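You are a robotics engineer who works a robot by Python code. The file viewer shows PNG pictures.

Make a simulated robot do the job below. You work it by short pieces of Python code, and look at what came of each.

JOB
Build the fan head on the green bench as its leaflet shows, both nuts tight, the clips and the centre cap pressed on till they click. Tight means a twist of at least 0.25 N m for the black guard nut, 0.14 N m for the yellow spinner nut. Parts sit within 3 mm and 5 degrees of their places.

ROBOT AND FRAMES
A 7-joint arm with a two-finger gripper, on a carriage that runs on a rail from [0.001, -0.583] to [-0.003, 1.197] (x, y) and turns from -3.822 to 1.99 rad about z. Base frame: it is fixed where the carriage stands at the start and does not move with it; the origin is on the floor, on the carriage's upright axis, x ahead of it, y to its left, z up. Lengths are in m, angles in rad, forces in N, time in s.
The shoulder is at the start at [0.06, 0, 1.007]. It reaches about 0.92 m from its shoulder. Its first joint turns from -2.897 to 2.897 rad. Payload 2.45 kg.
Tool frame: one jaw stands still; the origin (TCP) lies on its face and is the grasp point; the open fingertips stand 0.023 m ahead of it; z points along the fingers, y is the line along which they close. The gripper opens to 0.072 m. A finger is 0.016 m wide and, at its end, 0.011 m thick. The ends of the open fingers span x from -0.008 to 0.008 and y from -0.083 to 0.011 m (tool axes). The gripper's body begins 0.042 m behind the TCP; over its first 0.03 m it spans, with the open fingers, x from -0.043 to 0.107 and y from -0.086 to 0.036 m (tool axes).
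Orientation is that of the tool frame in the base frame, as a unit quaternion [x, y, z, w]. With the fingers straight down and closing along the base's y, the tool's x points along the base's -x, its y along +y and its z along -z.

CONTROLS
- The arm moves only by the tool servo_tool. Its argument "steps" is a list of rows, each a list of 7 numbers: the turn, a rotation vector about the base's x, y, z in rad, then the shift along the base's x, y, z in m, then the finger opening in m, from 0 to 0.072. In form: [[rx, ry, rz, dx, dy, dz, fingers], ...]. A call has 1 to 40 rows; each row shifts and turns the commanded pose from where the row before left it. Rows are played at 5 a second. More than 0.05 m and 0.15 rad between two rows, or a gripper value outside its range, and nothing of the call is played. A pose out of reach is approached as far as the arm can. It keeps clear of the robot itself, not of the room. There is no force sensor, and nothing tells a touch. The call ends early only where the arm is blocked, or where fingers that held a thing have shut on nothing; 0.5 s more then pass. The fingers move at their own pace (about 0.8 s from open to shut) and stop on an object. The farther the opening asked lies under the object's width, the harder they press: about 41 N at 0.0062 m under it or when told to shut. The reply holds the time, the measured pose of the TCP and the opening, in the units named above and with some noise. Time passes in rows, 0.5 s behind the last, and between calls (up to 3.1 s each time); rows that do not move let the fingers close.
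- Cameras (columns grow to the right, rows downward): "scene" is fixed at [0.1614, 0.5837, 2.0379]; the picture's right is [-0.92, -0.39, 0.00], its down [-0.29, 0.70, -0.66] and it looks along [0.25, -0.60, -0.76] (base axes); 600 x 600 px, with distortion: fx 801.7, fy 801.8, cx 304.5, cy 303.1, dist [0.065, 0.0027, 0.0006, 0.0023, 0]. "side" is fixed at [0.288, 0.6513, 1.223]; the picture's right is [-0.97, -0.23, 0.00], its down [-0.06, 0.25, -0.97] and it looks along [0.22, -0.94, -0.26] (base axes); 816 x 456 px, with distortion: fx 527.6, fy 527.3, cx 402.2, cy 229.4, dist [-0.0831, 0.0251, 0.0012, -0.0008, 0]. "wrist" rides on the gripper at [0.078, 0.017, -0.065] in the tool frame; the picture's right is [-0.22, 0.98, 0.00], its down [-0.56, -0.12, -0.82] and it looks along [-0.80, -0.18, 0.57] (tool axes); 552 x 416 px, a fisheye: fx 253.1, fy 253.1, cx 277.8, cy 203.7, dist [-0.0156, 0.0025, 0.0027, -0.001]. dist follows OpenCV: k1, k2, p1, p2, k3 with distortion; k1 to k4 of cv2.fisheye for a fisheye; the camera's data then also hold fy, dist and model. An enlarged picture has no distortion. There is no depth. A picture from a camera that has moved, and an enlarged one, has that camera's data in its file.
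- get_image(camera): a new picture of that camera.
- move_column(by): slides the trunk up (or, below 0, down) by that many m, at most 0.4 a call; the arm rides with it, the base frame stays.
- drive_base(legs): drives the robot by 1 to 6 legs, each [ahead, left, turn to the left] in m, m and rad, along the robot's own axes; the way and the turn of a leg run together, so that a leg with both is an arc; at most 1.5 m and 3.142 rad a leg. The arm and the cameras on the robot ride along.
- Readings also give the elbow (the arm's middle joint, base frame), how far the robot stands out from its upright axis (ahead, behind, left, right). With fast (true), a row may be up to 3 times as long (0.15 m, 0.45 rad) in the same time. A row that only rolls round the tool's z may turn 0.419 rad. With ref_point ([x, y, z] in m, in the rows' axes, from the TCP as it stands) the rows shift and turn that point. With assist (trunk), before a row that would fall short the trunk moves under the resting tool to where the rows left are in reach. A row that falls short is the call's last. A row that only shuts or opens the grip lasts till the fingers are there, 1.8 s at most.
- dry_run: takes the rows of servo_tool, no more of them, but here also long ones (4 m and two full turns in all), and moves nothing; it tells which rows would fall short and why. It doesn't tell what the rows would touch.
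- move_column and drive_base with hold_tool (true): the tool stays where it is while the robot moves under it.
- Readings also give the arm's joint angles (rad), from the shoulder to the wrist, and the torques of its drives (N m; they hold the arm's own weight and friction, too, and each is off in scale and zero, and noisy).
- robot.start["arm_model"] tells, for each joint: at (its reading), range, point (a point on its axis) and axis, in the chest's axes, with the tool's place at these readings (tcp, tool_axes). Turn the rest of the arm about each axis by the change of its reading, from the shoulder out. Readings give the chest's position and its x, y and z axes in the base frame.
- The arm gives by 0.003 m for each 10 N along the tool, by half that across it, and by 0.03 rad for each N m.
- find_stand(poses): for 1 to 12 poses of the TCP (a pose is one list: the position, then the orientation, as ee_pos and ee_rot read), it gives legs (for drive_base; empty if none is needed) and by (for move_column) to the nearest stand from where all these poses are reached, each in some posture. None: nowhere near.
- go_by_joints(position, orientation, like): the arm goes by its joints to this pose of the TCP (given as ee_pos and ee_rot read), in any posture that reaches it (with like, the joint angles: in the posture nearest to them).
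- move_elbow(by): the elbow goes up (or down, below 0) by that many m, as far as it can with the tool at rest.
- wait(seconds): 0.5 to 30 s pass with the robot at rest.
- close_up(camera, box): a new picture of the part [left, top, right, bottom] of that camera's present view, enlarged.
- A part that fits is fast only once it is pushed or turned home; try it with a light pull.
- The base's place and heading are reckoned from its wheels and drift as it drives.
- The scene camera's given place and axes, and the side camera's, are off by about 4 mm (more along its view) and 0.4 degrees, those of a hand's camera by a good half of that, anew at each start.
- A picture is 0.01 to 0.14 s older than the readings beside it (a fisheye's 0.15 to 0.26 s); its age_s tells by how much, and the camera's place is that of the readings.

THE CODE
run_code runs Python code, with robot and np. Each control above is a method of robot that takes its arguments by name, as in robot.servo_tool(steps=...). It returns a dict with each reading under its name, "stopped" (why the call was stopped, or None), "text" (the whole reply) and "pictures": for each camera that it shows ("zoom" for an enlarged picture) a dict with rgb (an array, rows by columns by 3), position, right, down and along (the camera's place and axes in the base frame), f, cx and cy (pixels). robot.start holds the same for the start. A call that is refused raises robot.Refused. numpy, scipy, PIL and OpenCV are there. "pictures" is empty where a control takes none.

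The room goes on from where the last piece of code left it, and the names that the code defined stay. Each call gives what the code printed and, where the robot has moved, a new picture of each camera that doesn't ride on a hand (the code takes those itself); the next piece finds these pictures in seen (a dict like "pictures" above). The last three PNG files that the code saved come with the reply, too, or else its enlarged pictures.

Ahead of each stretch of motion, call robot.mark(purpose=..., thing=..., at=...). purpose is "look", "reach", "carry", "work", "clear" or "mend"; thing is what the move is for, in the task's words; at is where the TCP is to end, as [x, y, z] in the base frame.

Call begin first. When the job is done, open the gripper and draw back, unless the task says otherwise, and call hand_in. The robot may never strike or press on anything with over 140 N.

Request:
begin()

```text
The code runs in /workdir/runs/start0.
time: 0.0
ee_pos: [0.1163, -0.4594, 1.2138]
ee_rot: [0.0, 1.0, 0.0, 0.001]
grip_width: 0.0717
joint angles: [1.463, 0.25, 0.019, 1.422, -0.553, 1.77, -1.991]
joint torques: [0.34, -19.46, 0.14, -6.35, 0.09, -0.25, -0.04]
elbow: [0.0784, -0.1373, 1.3912]
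trunk travel left (down, up): [-0.49, 0.1]
robot x, y, heading: [0.0017, -0.0009, -0.001]
stands out: [0.219, 0.228, 1.407, 0.793]
chest position: [-0.0005, -0.001, 1.0071]
chest axes: [[1.0, 0.0, 0.0], [0.0, 1.0, 0.0], [0.0, 0.0, 1.0]]
at 0 s; pictures: scene, side
```

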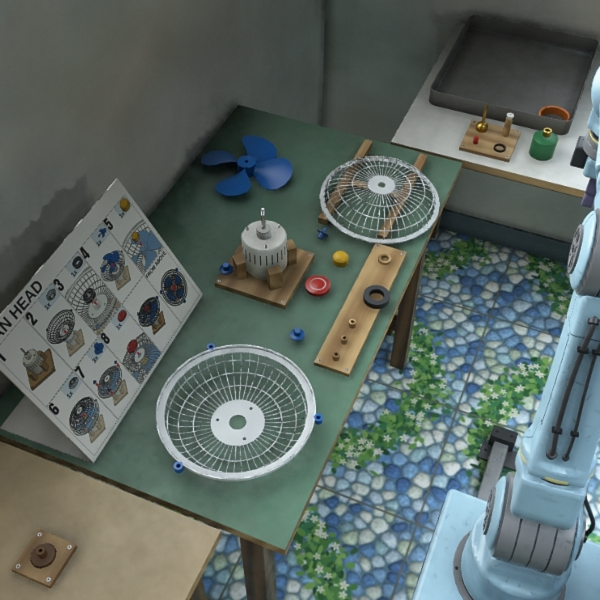

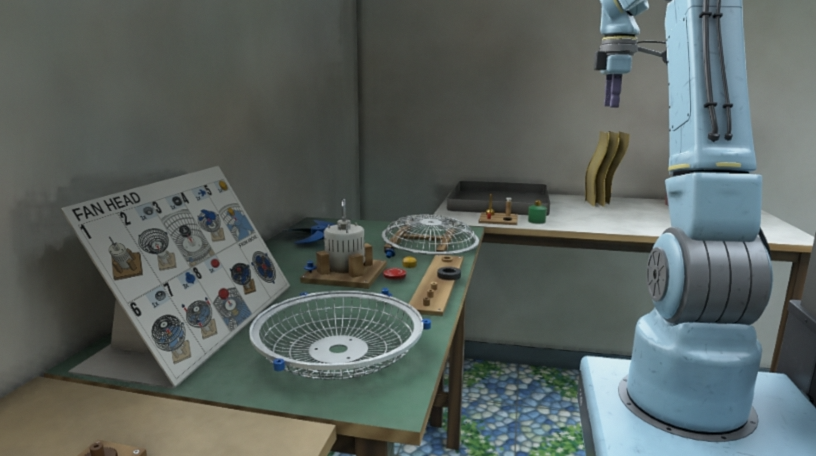

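```python
from PIL import Image
import json
print({k:(v if k not in ('pictures','text') else None) for k,v in robot.start.items()})
def save(pic,name):
    Image.fromarray(np.asarray(pic['rgb']).astype(np.uint8)).save(name)
r=robot.close_up(camera='side',box=[55,160,295,395])
print(r.keys(), r['text'])
z=r['pictures']['zoom']; print({k:v for k,v in z.items() if k!='rgb'}, z['rgb'].shape)
save(z,'leaf_side.png')
r=robot.close_up(camera='scene',box=[0,170,210,470])
save(r['pictures']['zoom'],'leaf_scene.png')
```

```text
{'stopped': None, 'text': None, 'time': 0.0, 'ee_pos': [0.1163, -0.4594, 1.2138], 'ee_rot': [0.0, 1.0, 0.0, 0.001], 'grip_width': 0.0717, 'joint angles': [1.463, 0.25, 0.019, 1.422, -0.553, 1.77, -1.991], 'joint torques': [0.34, -19.46, 0.14, -6.35, 0.09, -0.25, -0.04], 'elbow': [0.0784, -0.1373, 1.3912], 'trunk travel left (down, up)': [-0.49, 0.1], 'robot x, y, heading': [0.0017, -0.0009, -0.001], 'stands out': [0.219, 0.228, 1.407, 0.793], 'chest position': [-0.0005, -0.001, 1.0071], 'chest axes': [[1.0, 0.0, 0.0], [0.0, 1.0, 0.0], [0.0, 0.0, 1.0]], 'pictures': None, 'arm_model': {'at': [1.46241, 0.24941, 0.0192, 1.42279, -0.55362, 1.77064, -1.99229], 'range': [[-2.86234, 2.86234], [-1.46608, 2.05949], [-2.56563, 2.56563], [0.03491, 2.56563], [-2.86234, 2.86234], [-2.86234, 2.86234], [-3.00197, 3.00197]], 'point': [[0.06, 0.0, -0.1684], [0.06, 0.0, 0.0], [0.0633, -0.0299, 0.118], [0.0756, -0.1364, 0.3839], [0.089, -0.2426, 0.4114], [0.1169, -0.4601, 0.3891], [0.1169, -0.4601, 0.3191]], 'axis': [[0.0, 0.0, -1.0], [0.9941, 0.1082, 0.0], [0.0267, -0.2454, 0.969], [0.9919, 0.1267, 0.0047], [0.1265, -0.9868, -0.1013], [0.7902, -0.3542, -0.5001], [0.0001, 0.0, -1.0]], 'slides': [False, False, False, False, False, False, False], 'tcp': [0.1169, -0.4601, 0.2075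], 'tool_axes': [[-1.0, 0.0, -0.0001], [0.0, 1.0, 0.0], [0.0001, 0.0, -1.0]]}}
dict_keys(['stopped', 'text', '1.86 times; it has an f, cx and cy of its own', 'pictures']) 1.86 times; it has an f, cx and cy of its own
{'position': array([0.288 , 0.6513, 1.223 ]), 'right': array([-0.9737, -0.2277,  0.    ]), 'down': array([-0.0584,  0.2499, -0.9665]), 'along': array([ 0.22  , -0.9411, -0.2566]), 'f': 978.9, 'cx': 820.8, 'cy': 133.8, 'age_s': 0.048} (453, 816, 3)
at 0 s; pictures: leaf_side.png, leaf_scene.png
```

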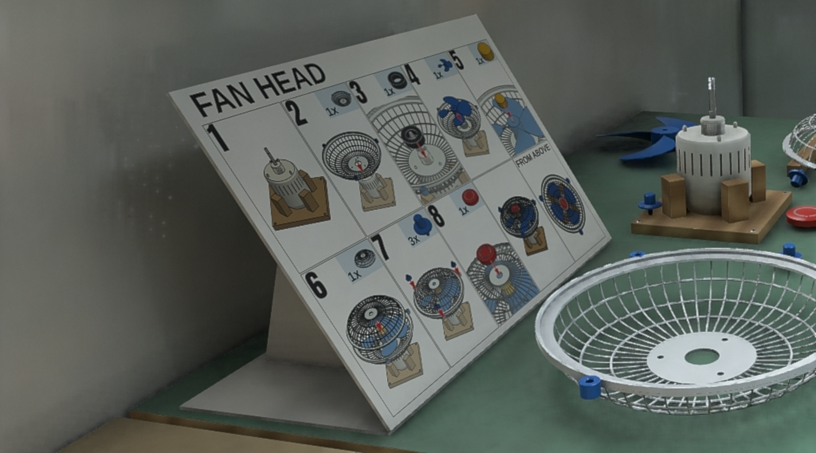

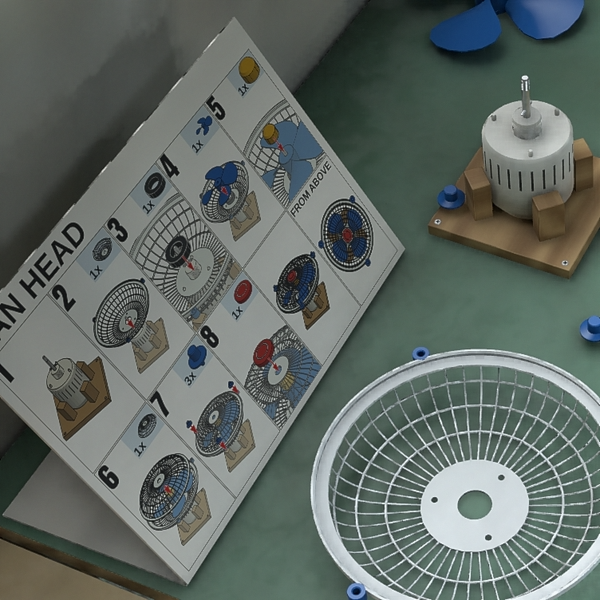

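```python
import cv2
def zoom(cam,box,name=None):
    r=robot.close_up(camera=cam,box=[int(b) for b in box]); z=r['pictures']['zoom']
    if name: save(z,name)
    return z
def ray(p,u,v):
    f=p['f']; 
    if p.get('dist') is not None and np.any(p.get('dist')):
        K=np.array([[p['f'],0,p['cx']],[0,p.get('fy',f),p['cy']],[0,0,1.]])
        if 'fish' in str(p.get('model')):
            x,y=cv2.fisheye.undistortPoints(np.array([[[u,v]]],float),K,np.array(p['dist'],float))[0,0]
        else:
            x,y=cv2.undistortPoints(np.array([[[u,v]]],float),K,np.array(p['dist'],float))[0,0]
    else:
        x=(u-p['cx'])/f; y=(v-p['cy'])/f
    d=np.array(p['along'])+x*np.array(p['right'])+y*np.array(p['down'])
    return np.array(p['position'],float),d/np.linalg.norm(d)
def proj(p,P):
    P=np.atleast_2d(np.array(P,float))-np.array(p['position'])
    c=np.stack([P@np.array(p['right']),P@np.array(p['down']),P@np.array(p['along'])],1)
    f=p['f']
    K=np.array([[p['f'],0,p['cx']],[0,p.get('fy',f),p['cy']],[0,0,1.]])
    if p.get('dist') is not None and np.any(p.get('dist')):
        if 'fish' in str(p.get('model')):
            return cv2.fisheye.projectPoints(c[None],np.zeros(3),np.zeros(3),K,np.array(p['dist'],float))[0][0]
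        return cv2.projectPoints(c,np.zeros(3),np.zeros(3),K,np.array(p['dist'],float))[0][:,0]
    return np.stack([c[:,0]/c[:,2]*f+p['cx'],c[:,1]/c[:,2]*f+p['cy']],1)
def tri(obs):
    A=np.zeros((3,3));b=np.zeros(3)
    rs=[ray(p,*uv) for p,uv in obs]
    for o,d in rs:
        M=np.eye(3)-np.outer(d,d);A+=M;b+=M@o
    X=np.linalg.solve(A,b)
    return X,[float(np.linalg.norm(np.cross(X-o,d))) for o,d in rs]
def onz(p,uv,z):
    o,d=ray(p,*uv); return o+d*(z-o[2])/d[2]
S0=robot.start['pictures']['scene']; D0=robot.start['pictures']['side']
print({k:v for k,v in S0.items() if k!='rgb'})
zoom('scene',[0,250,120,370],'a.png');zoom('scene',[70,180,190,300],'b.png');zoom('scene',[90,255,200,385],'c.png')
```

```text
{'position': array([0.1614, 0.5837, 2.0379]), 'right': array([-0.9215, -0.3885,  0.    ]), 'down': array([-0.2934,  0.6959, -0.6555]), 'along': array([ 0.2546, -0.604 , -0.7552]), 'f': 801.7, 'cx': 304.5, 'cy': 303.1, 'fy': 801.8, 'dist': array([0.065 , 0.0027, 0.0006, 0.0023, 0.    ]), 'model': 'radial', 'age_s': 0.036}
at 0 s; pictures: a.png, b.png, c.png
```

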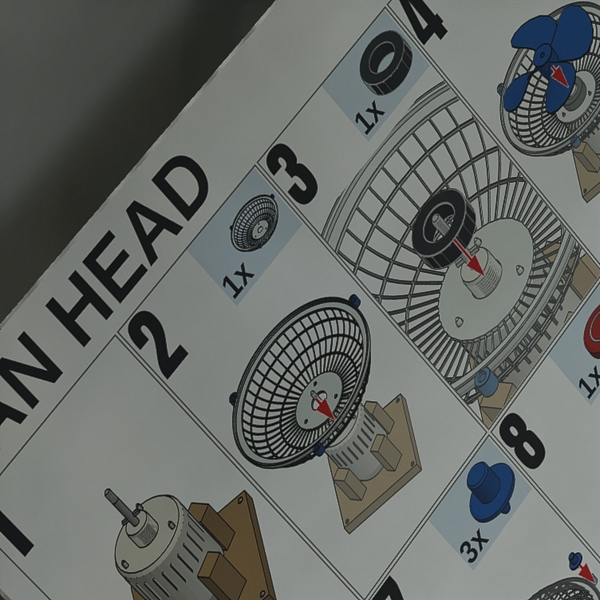

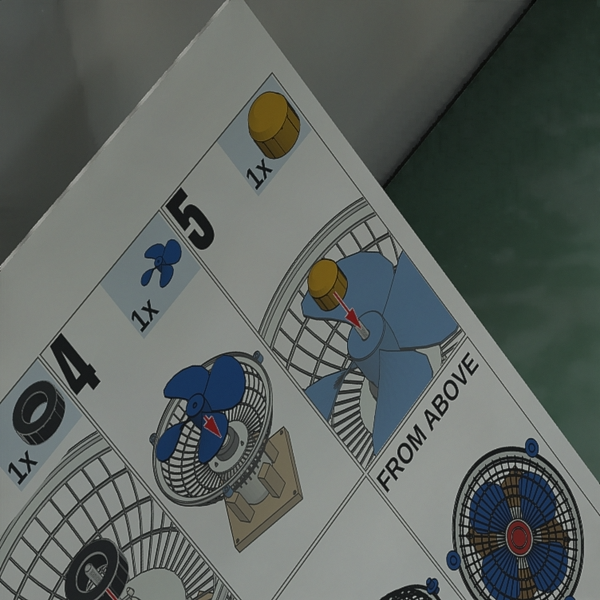

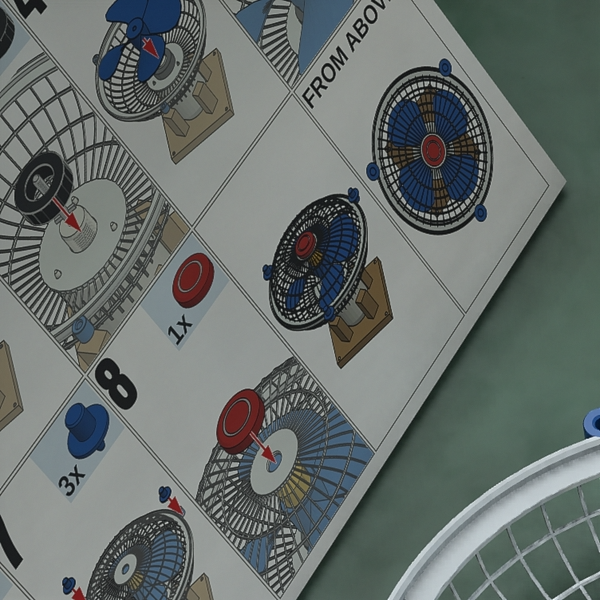

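```python
TR=tri([(S0,(117,179)),(D0,(218,166))]);BR=tri([(S0,(202,295)),(D0,(289,285))]);BL=tri([(S0,(93,461)),(D0,(176,386))])
print(TR,BR,BL)
TR,BR,BL=TR[0],BR[0],BL[0]
TL=BL+TR-BR
W,H=2400,1400
uu,vv=np.meshgrid(np.linspace(0,1,W),np.linspace(0,1,H))
P=TL+uu[...,None]*(TR-TL)+vv[...,None]*(BL-TL)
out=np.zeros((H,W,3),np.uint8); best=np.full((H,W),1e9)
for x in (0,55,110):
  for y in (170,235,300,365):
    z=zoom('scene',[x,y,x+100,y+100])
    q=proj(z,P.reshape(-1,3)).reshape(H,W,2).astype(np.float32)
    d=np.maximum(abs(q[...,0]-300),abs(q[...,1]-300))
    m=(d<best)&(d<299)
    im=cv2.remap(z['rgb'],q[...,0],q[...,1],cv2.INTER_CUBIC)
    out[m]=im[m];best[m]=d[m]
out=np.clip(out.astype(float)*1.7,0,255).astype(np.uint8)
Image.fromarray(out[100:760,:1250]).save('a.png');Image.fromarray(out[100:760,1150:]).save('b.png');Image.fromarray(out[700:,:]).save('c.png')
LEAF=out
```

```text
(array([ 0.92214646, -0.33615812,  1.06918101]), [0.0015674280202134102, 0.0015674280202136218]) (array([ 0.77268486, -0.33432935,  0.81443268]), [0.002204708613216829, 0.0022047086132166178]) (array([0.76924133, 0.07158465, 0.80637121]), [0.004596422246778467, 0.004596422246778581])
at 0 s; pictures: a.png, b.png
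```

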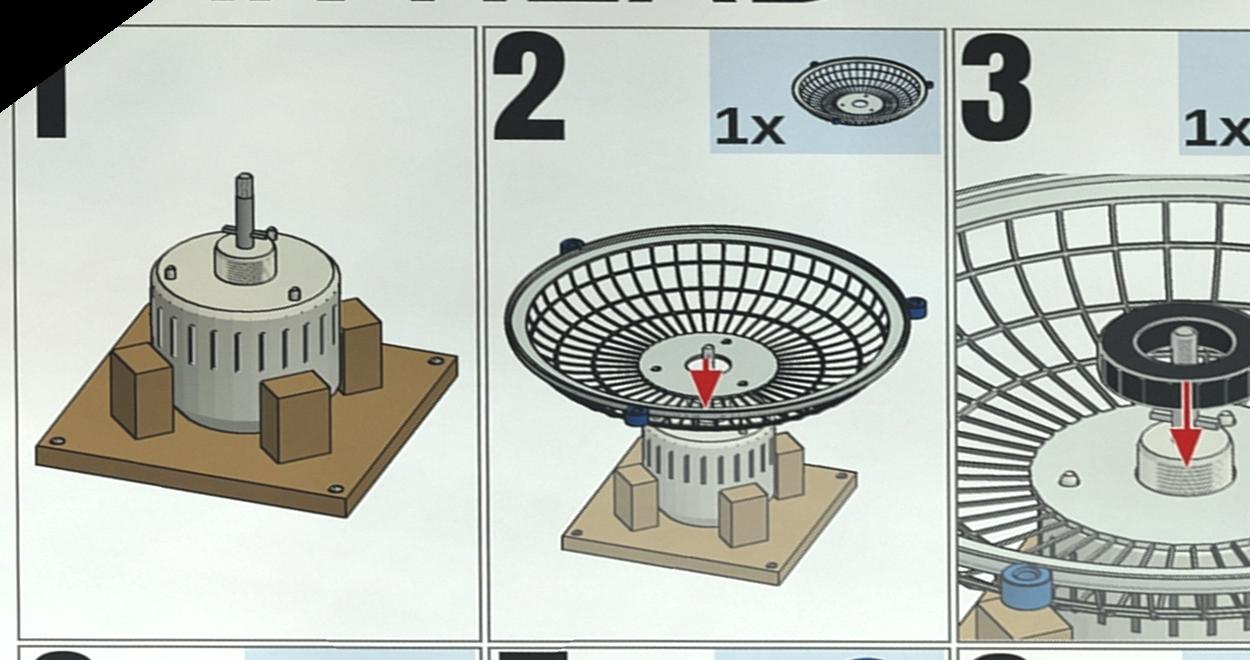

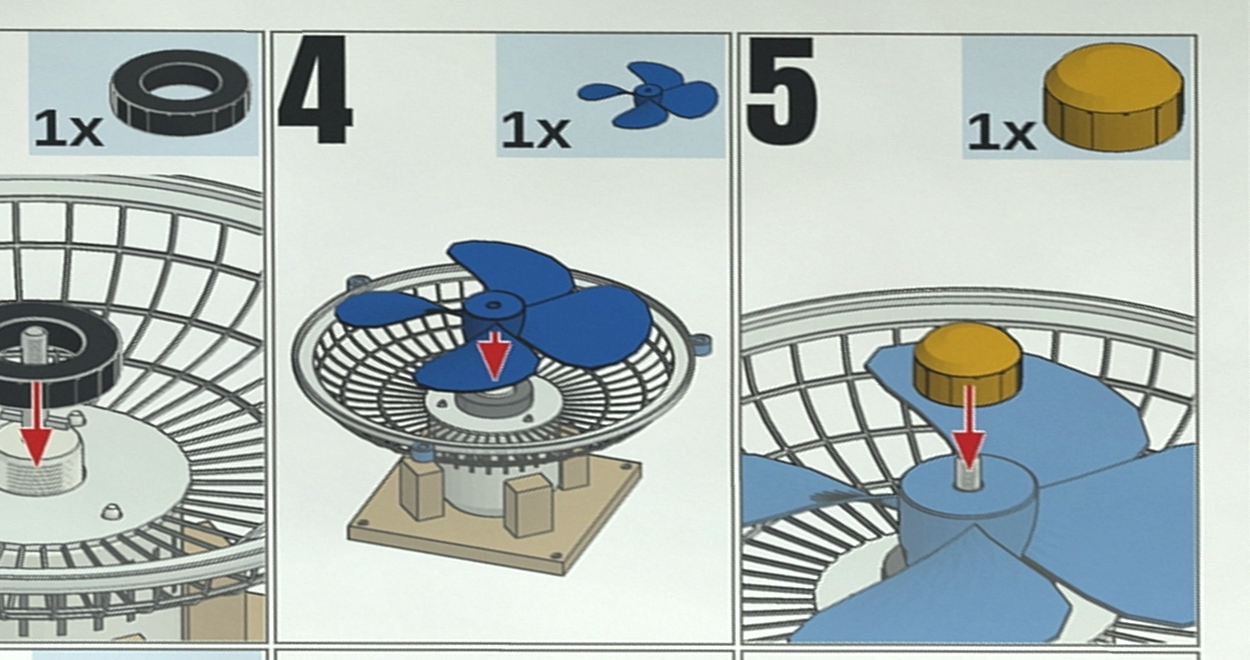

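```python
Image.fromarray(out[720:,:1250]).save('a.png');Image.fromarray(out[720:,1150:]).save('b.png');Image.fromarray(cv2.resize(out[100:760,930:1440],None,fx=1.7,fy=1.7,interpolation=cv2.INTER_CUBIC)).save('c.png')
```

```text
at 0 s; pictures: a.png, b.png, c.png
```

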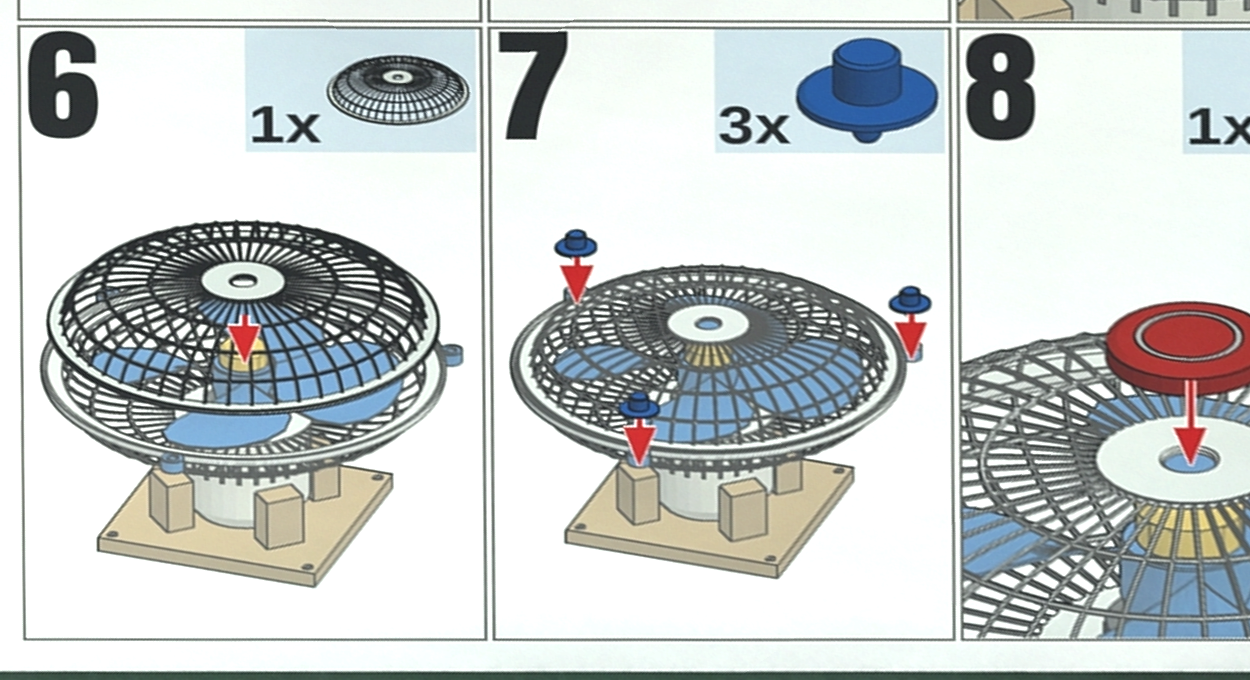

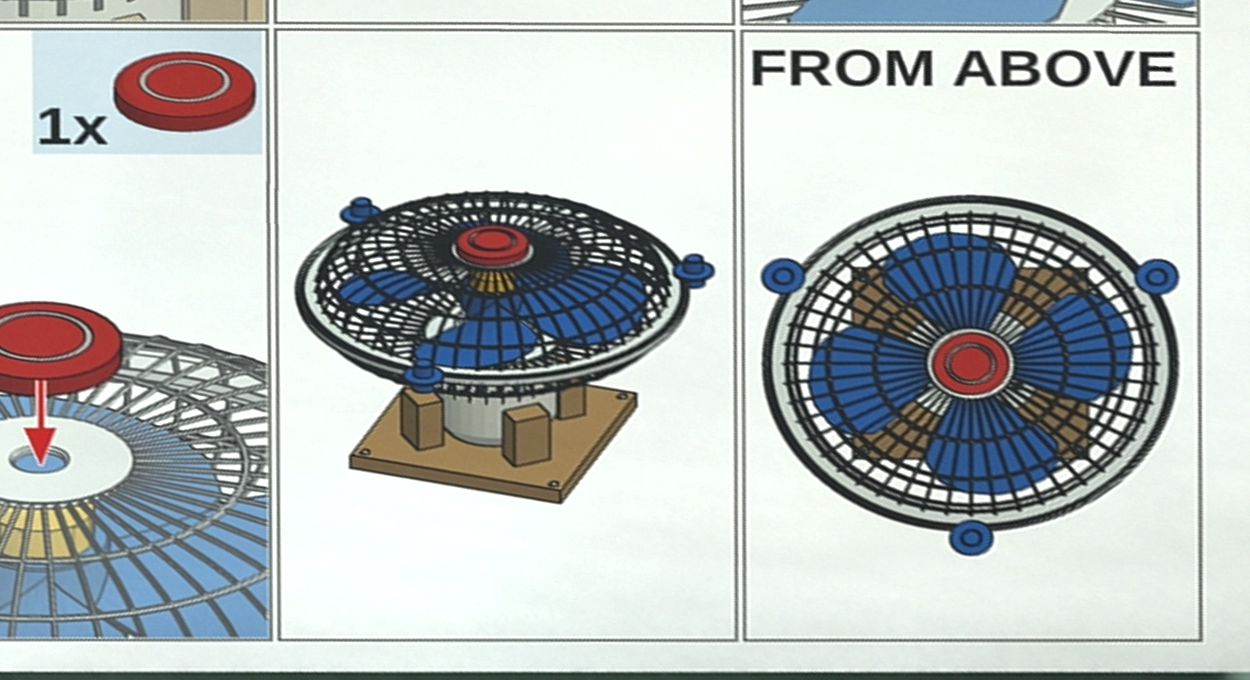

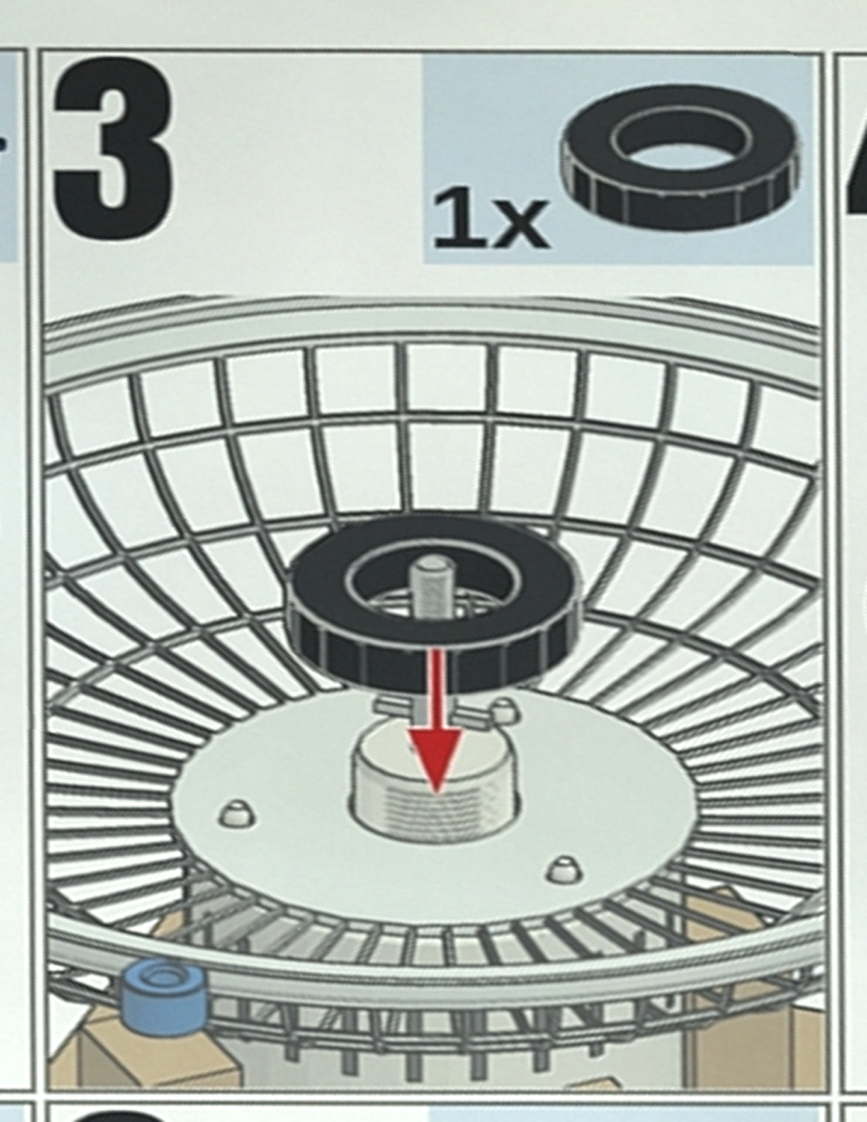

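```python
Zm=zoom('scene',[215,200,315,300],'a.png');Zms=zoom('side',[285,190,421,266],'b.png');Zp=zoom('scene',[295,220,395,320],'c.png')
```

```text
at 0 s; pictures: a.png, b.png, c.png
```

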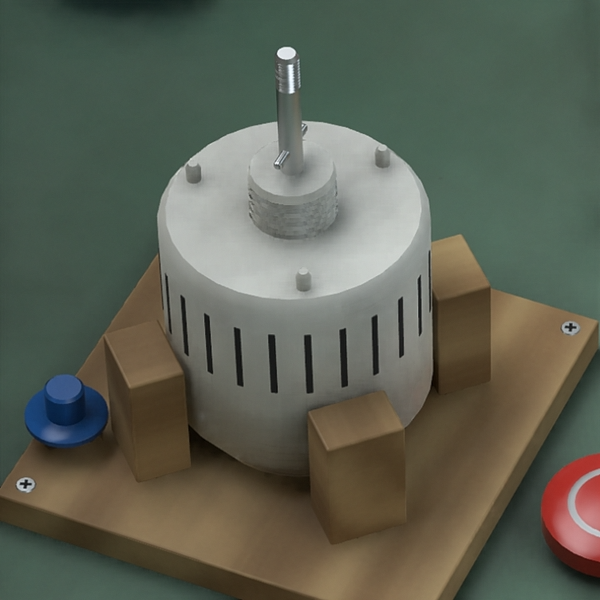

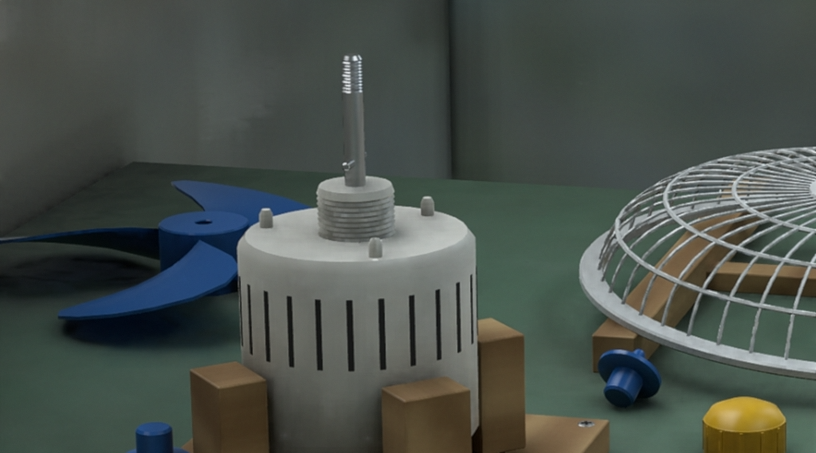

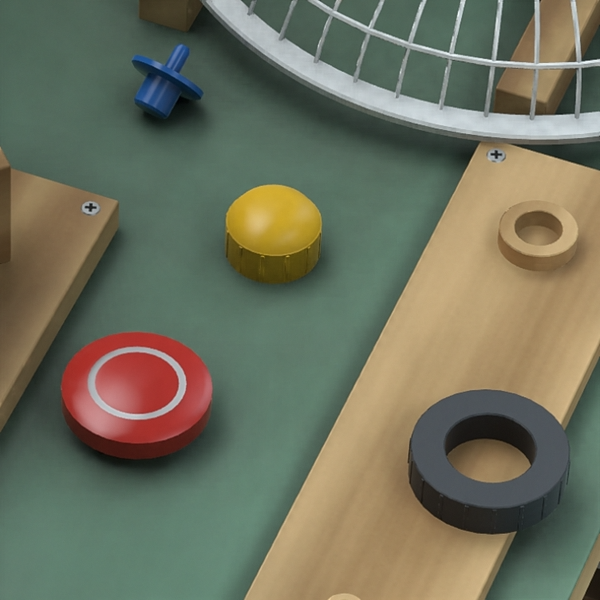

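```python
Zb=zoom('scene',[197,115,297,215],'a.png');Zf=zoom('scene',[312,130,448,266],'b.png');Zr=zoom('scene',[150,325,330,505],'c.png')
```

```text
at 0 s; pictures: a.png, b.png, c.png
```

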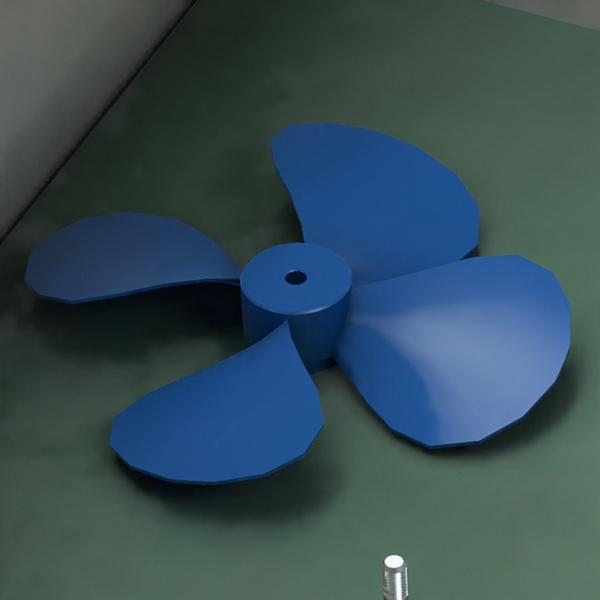

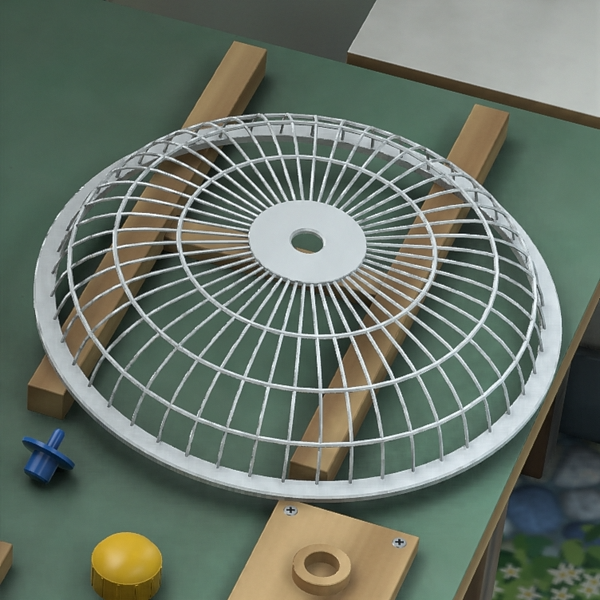

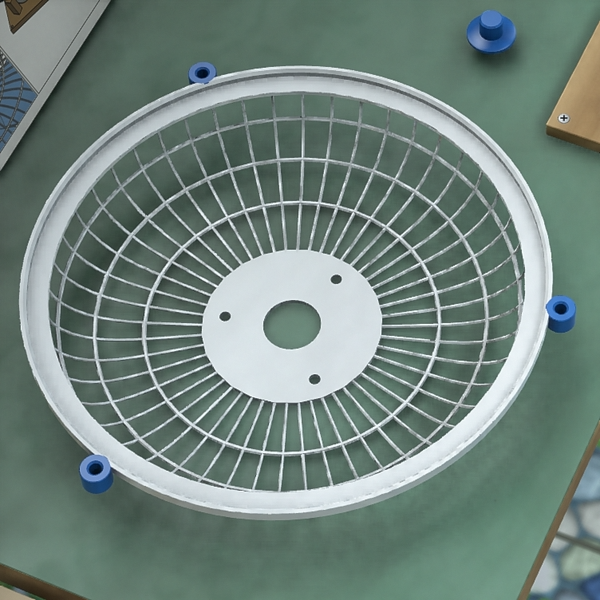

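```python
Zps=zoom('side',[350,240,486,316],'a.png');Zfs=zoom('side',[365,195,501,271],'b.png');Zrs=zoom('side',[240,280,440,392],'c.png')
```

```text
at 0 s; pictures: a.png, b.png, c.png
```

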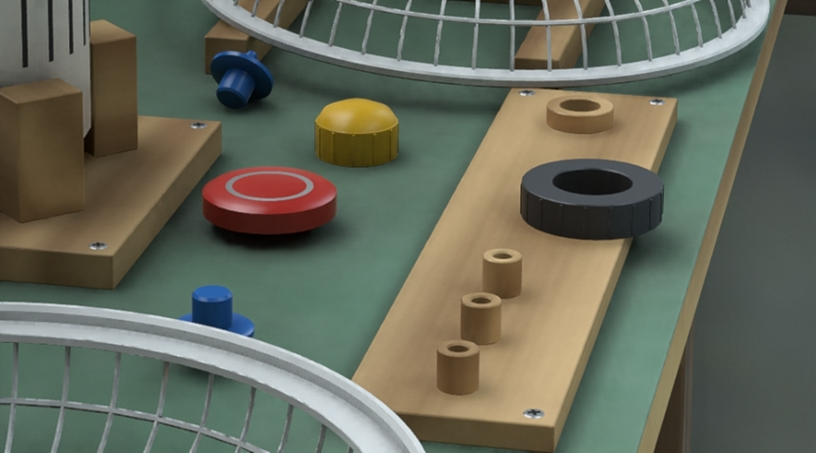

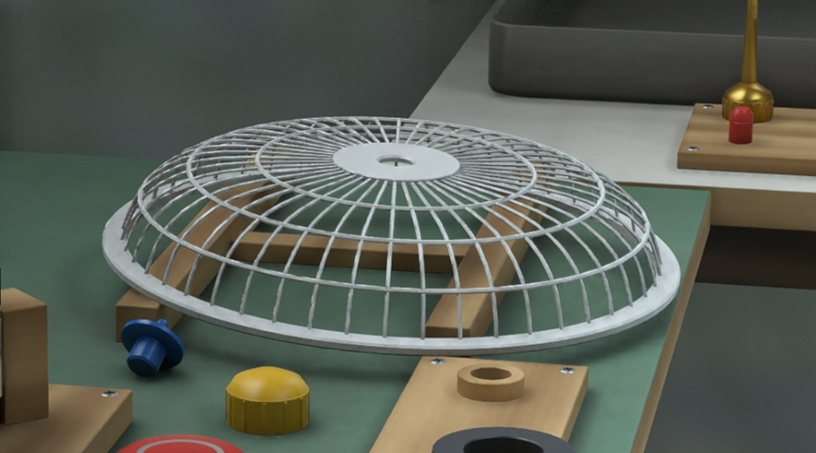

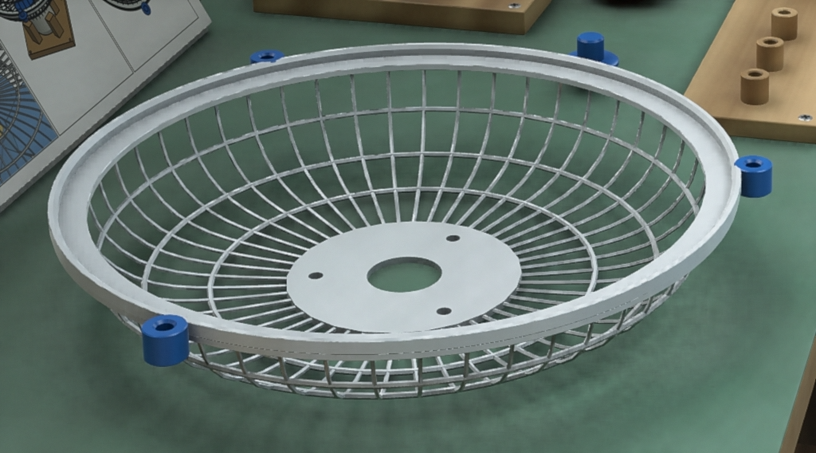

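```python
Zg0=zoom('side',[545,45,681,121],'a.png');Zg1=zoom('side',[500,0,740,135],'b.png')
r=robot.get_image(camera='wrist');print(r['text']);W0=r['pictures']['wrist'];print({k:v for k,v in W0.items() if k!='rgb'})
Image.fromarray(cv2.resize(W0['rgb'],None,fx=2,fy=2,interpolation=cv2.INTER_CUBIC)).save('c.png')
```

```text
taken
{'position': array([ 0.0386, -0.4429,  1.2799]), 'right': array([ 2.179e-01,  9.759e-01, -1.000e-04]), 'down': array([ 0.5595, -0.1249,  0.8193]), 'along': array([ 0.7996, -0.1785, -0.5732]), 'f': 253.1, 'cx': 277.8, 'cy': 203.7, 'fy': 253.1, 'dist': array([-0.0156,  0.0025,  0.0027, -0.001 ]), 'model': 'fisheye', 'age_s': 0.224}
at 0 s; pictures: a.png, b.png, c.png
```

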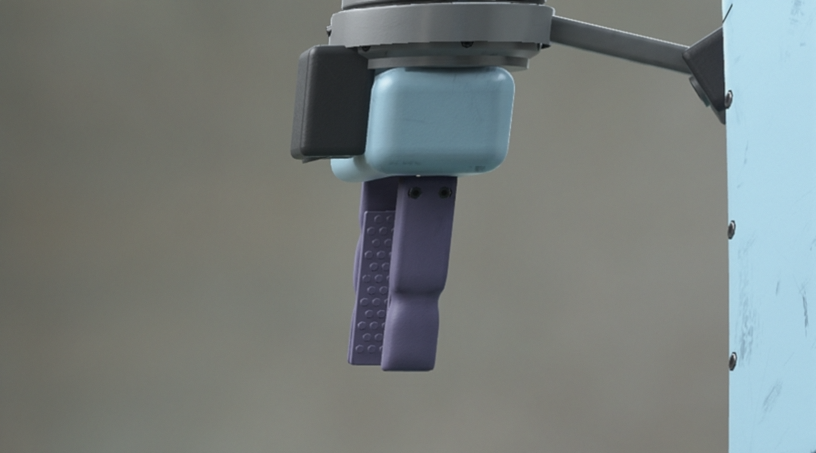

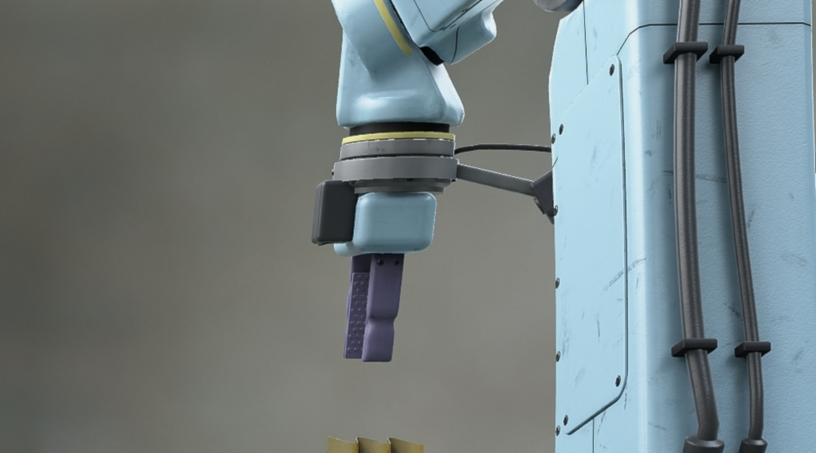

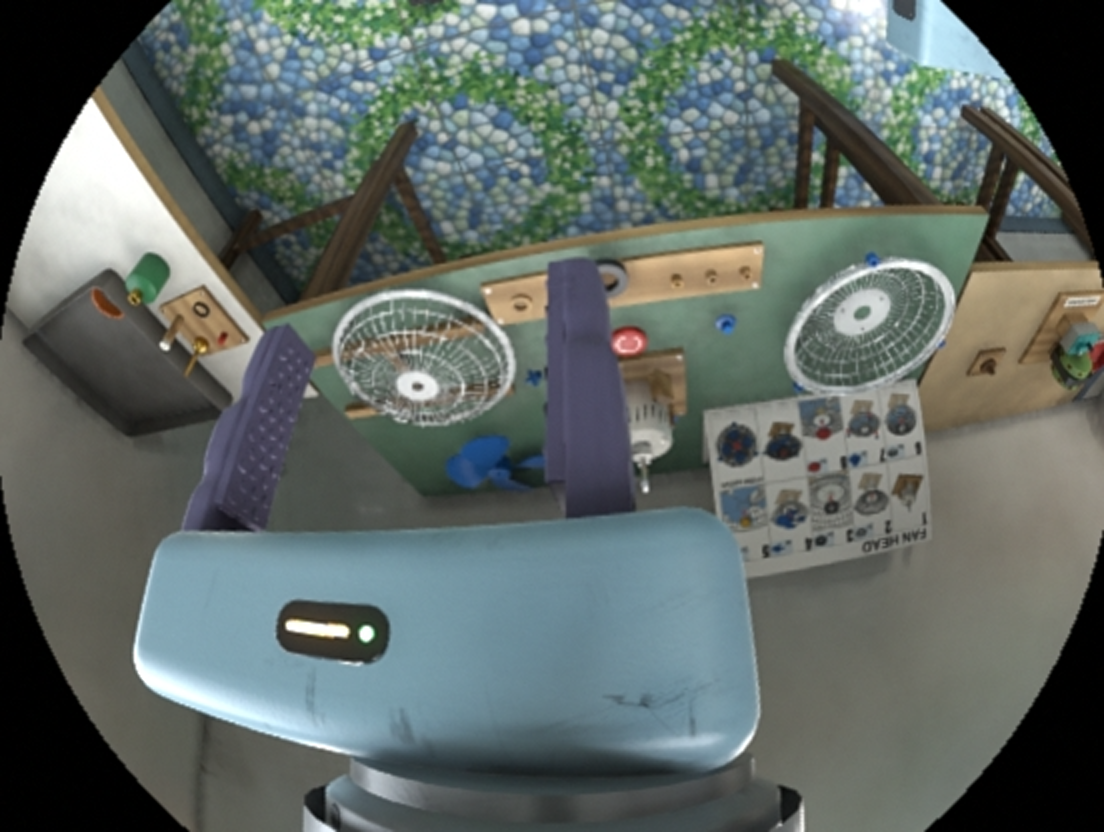

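```python
Wa=zoom('wrist',[295,110,395,185],'a.png');Wb=zoom('wrist',[285,175,385,250],'b.png');Wc=zoom('wrist',[380,115,500,205],'c.png')
for w in (Wa,Wb,Wc): print({k:v for k,v in w.items() if k!='rgb'},w['rgb'].shape)
for w in (Zm,Zms): print({k:v for k,v in w.items() if k!='rgb'},w['rgb'].shape)
```

```text
{'position': array([ 0.0386, -0.4429,  1.2799]), 'right': array([ 2.179e-01,  9.759e-01, -1.000e-04]), 'down': array([ 0.5595, -0.1249,  0.8193]), 'along': array([ 0.7996, -0.1785, -0.5732]), 'f': 1195.6, 'cx': -81.7, 'cy': 573.0, 'age_s': 0.224} (552, 552, 3)
{'position': array([ 0.0386, -0.4429,  1.2799]), 'right': array([ 2.179e-01,  9.759e-01, -1.000e-04]), 'down': array([ 0.5595, -0.1249,  0.8193]), 'along': array([ 0.7996, -0.1785, -0.5732]), 'f': 1285.5, 'cx': -36.9, 'cy': 227.0, 'age_s': 0.224} (552, 552, 3)
{'position': array([ 0.0386, -0.4429,  1.2799]), 'right': array([ 2.179e-01,  9.759e-01, -1.000e-04]), 'down': array([ 0.5595, -0.1249,  0.8193]), 'along': array([ 0.7996, -0.1785, -0.5732]), 'f': 623.1, 'cx': -267.1, 'cy': 437.0, 'age_s': 0.224} (552, 552, 3)
{'position': array([0.1614, 0.5837, 2.0379]), 'right': array([-0.9215, -0.3885,  0.    ]), 'down': array([-0.2934,  0.6959, -0.6555]), 'along': array([ 0.2546, -0.604 , -0.7552]), 'f': 4810.3, 'cx': 536.9, 'cy': 618.1, 'age_s': 0.036} (600, 600, 3)
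{'position': array([0.288 , 0.6513, 1.223 ]), 'right': array([-0.9737, -0.2277,  0.    ]), 'down': array([-0.0584,  0.2499, -0.9665]), 'along': array([ 0.22  , -0.9411, -0.2566]), 'f': 3126.0, 'cx': 700.8, 'cy': 234.9, 'age_s': 0.048} (453, 816, 3)
at 0 s; pictures: a.png, b.png, c.png
```

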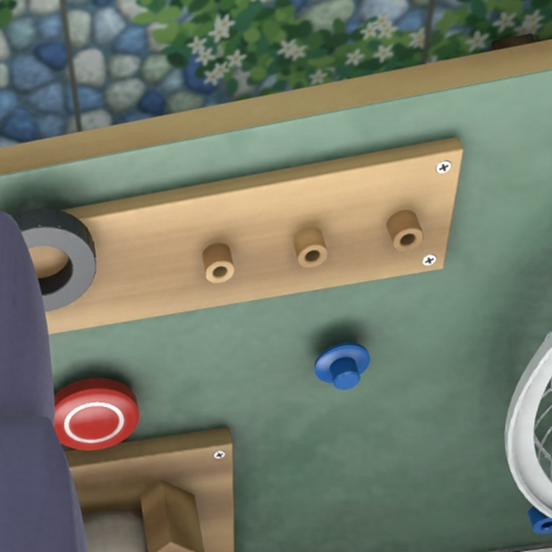

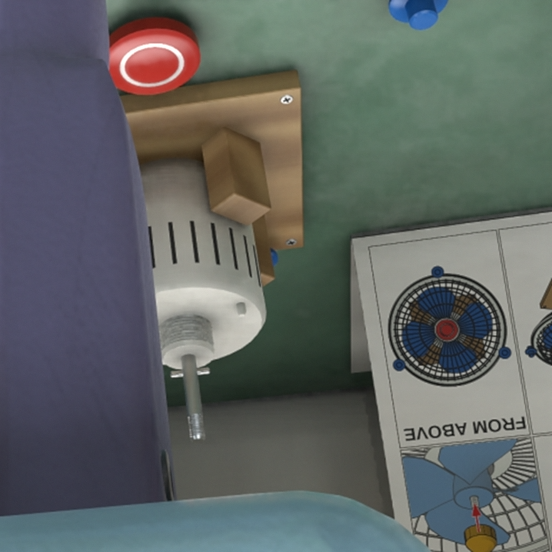

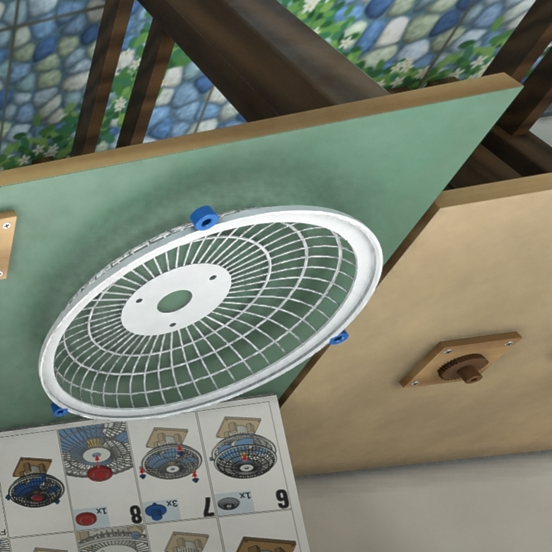

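```python
from scipy.optimize import least_squares
from scipy.spatial.transform import Rotation as Ro
Wd=zoom('wrist',[160,135,270,220],'a.png');We=zoom('wrist',[205,175,297,255],'b.png');Zt=zoom('scene',[275,285,375,385],'c.png')
F={
'A':[(Zr,(564,118)),(Wa,(429.5,260.5))],
'B':[(Zps,(533,413)),(Wa,(444,167))],
'C':[(Zp,(496,155)),(Zps,(527,92))],
'D':[(Zf,(399,543)),(Zps,(657,101))],
'E':[(Zm,(570,328)),(Zps,(198,125))],
'F':[(Zps,(98,245)),(Wb,(286.5,99.5))],
'G':[(Zm,(25,485)),(Wb,(290.5,242.5))],
'shaft':[(Zm,(287,53)),(Zms,(352,57)),(Wb,(197,437))],
't1':[(Zps,(502,256)),(Wa,(219.5,271))],'t2':[(Zps,(481,300)),(Wa,(312.5,255))],'t3':[(Zps,(458,348)),(Wa,(407.5,239))],
'cap':[(Zp,(137,383)),(Zps,(269,185)),(Wb,(153.5,66))],
'h1':[(Zr,(225,316)),(Zrs,(316,275)),(Wc,(173,325))],
'h2':[(Zr,(336,279)),(Zrs,(453,238)),(Wc,(139.5,301))],
'h3':[(Zr,(315,379)),(Zrs,(443.5,311)),(Wc,(213,278))],
's1':[(Zr,(202,72)),(Zrs,(267,57)),(Wc,(60,411))],
's2':[(Zr,(561,306)),(Zrs,(755,162.5)),(Wc,(206,222))],
's3':[(Zr,(95,467)),(Zrs,(165,326)),(Wc,(340,340))],
'blade':[(Zb,(296,277)),(Zms,(204,222))],
'front':[(Zf,(308,241)),(Zfs,(396,160))],
'p1':[(Zm,(193,162)),(Zms,(266,209))],'p2':[(Zm,(382.5,147)),(Zms,(428,198))],'p3':[(Zm,(303.5,271)),(Zms,(376,239)),(Wb,(242,313))],
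'nut':[(Zp,(489.5,448)),(Zps,(592,181))],
'clipA':[(Zr,(491,18)),(Zps,(212,292)),(Wa,(346,380))],
'clipB':[(Zm,(63,388)),(Zms,(154,427))],
}
for k,v in F.items():
    X,e=tri(v);print(k,np.round(X,4),np.round(np.array(e)*1000,1))
```

```text
A [ 0.4932 -0.2793  0.8034] [2.4 2.4]
B [ 0.4306 -0.2815  0.8114] [3. 3.]
C [ 0.4894 -0.6017  0.8191] [1.5 1.5]
D [ 0.4339 -0.6006  0.8195] [1.4 1.4]
E [ 0.6114 -0.5183  0.8221] [1.7 1.7]
F [ 0.6102 -0.3866  0.8154] [2.9 2.9]
G [ 0.7625 -0.386   0.8079] [1.2 1.2]
shaft [ 0.6851 -0.4573  0.9788] [3.  3.9 3.8]
t1 [ 0.459  -0.3853  0.8246] [3.1 3.1]
t2 [ 0.4586 -0.3413  0.8248] [3.2 3.2]
t3 [ 0.4585 -0.2976  0.8247] [3.1 3.1]
cap [ 0.5652 -0.4546  0.8174] [4.1 4.  3.6]
h1 [ 0.6099 -0.0877  0.803 ] [4.8 3.9 4.4]
h2 [ 0.5647 -0.1329  0.803 ] [4.8 3.9 4.3]
h3 [ 0.5479 -0.0713  0.8027] [4.8 3.8 4.4]
s1 [ 0.6781 -0.2009  0.8497] [4.4 4.  4.9]
s2 [ 0.4327 -0.1363  0.8503] [5.5 4.3 5. ]
s3 [0.6112 0.0441 0.8514] [5.  3.3 4.4]
blade [ 0.8598 -0.7266  0.8389] [1.4 1.4]
front [ 0.5309 -0.733   0.8721] [0.9 0.9]
p1 [ 0.7199 -0.4498  0.9229] [1.8 1.8]
p2 [ 0.6645 -0.4811  0.9228] [1.9 1.9]
p3 [ 0.6663 -0.4249  0.9164] [3.5 4.  3.9]
nut [ 0.4413 -0.457   0.8326] [1.8 1.8]
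clipA [ 0.5519 -0.3188  0.826 ] [4.6 4.3 4.6]
clipB [ 0.7502 -0.4019  0.8475] [2.3 2.3]
at 0 s; pictures: a.png, b.png, c.png
```

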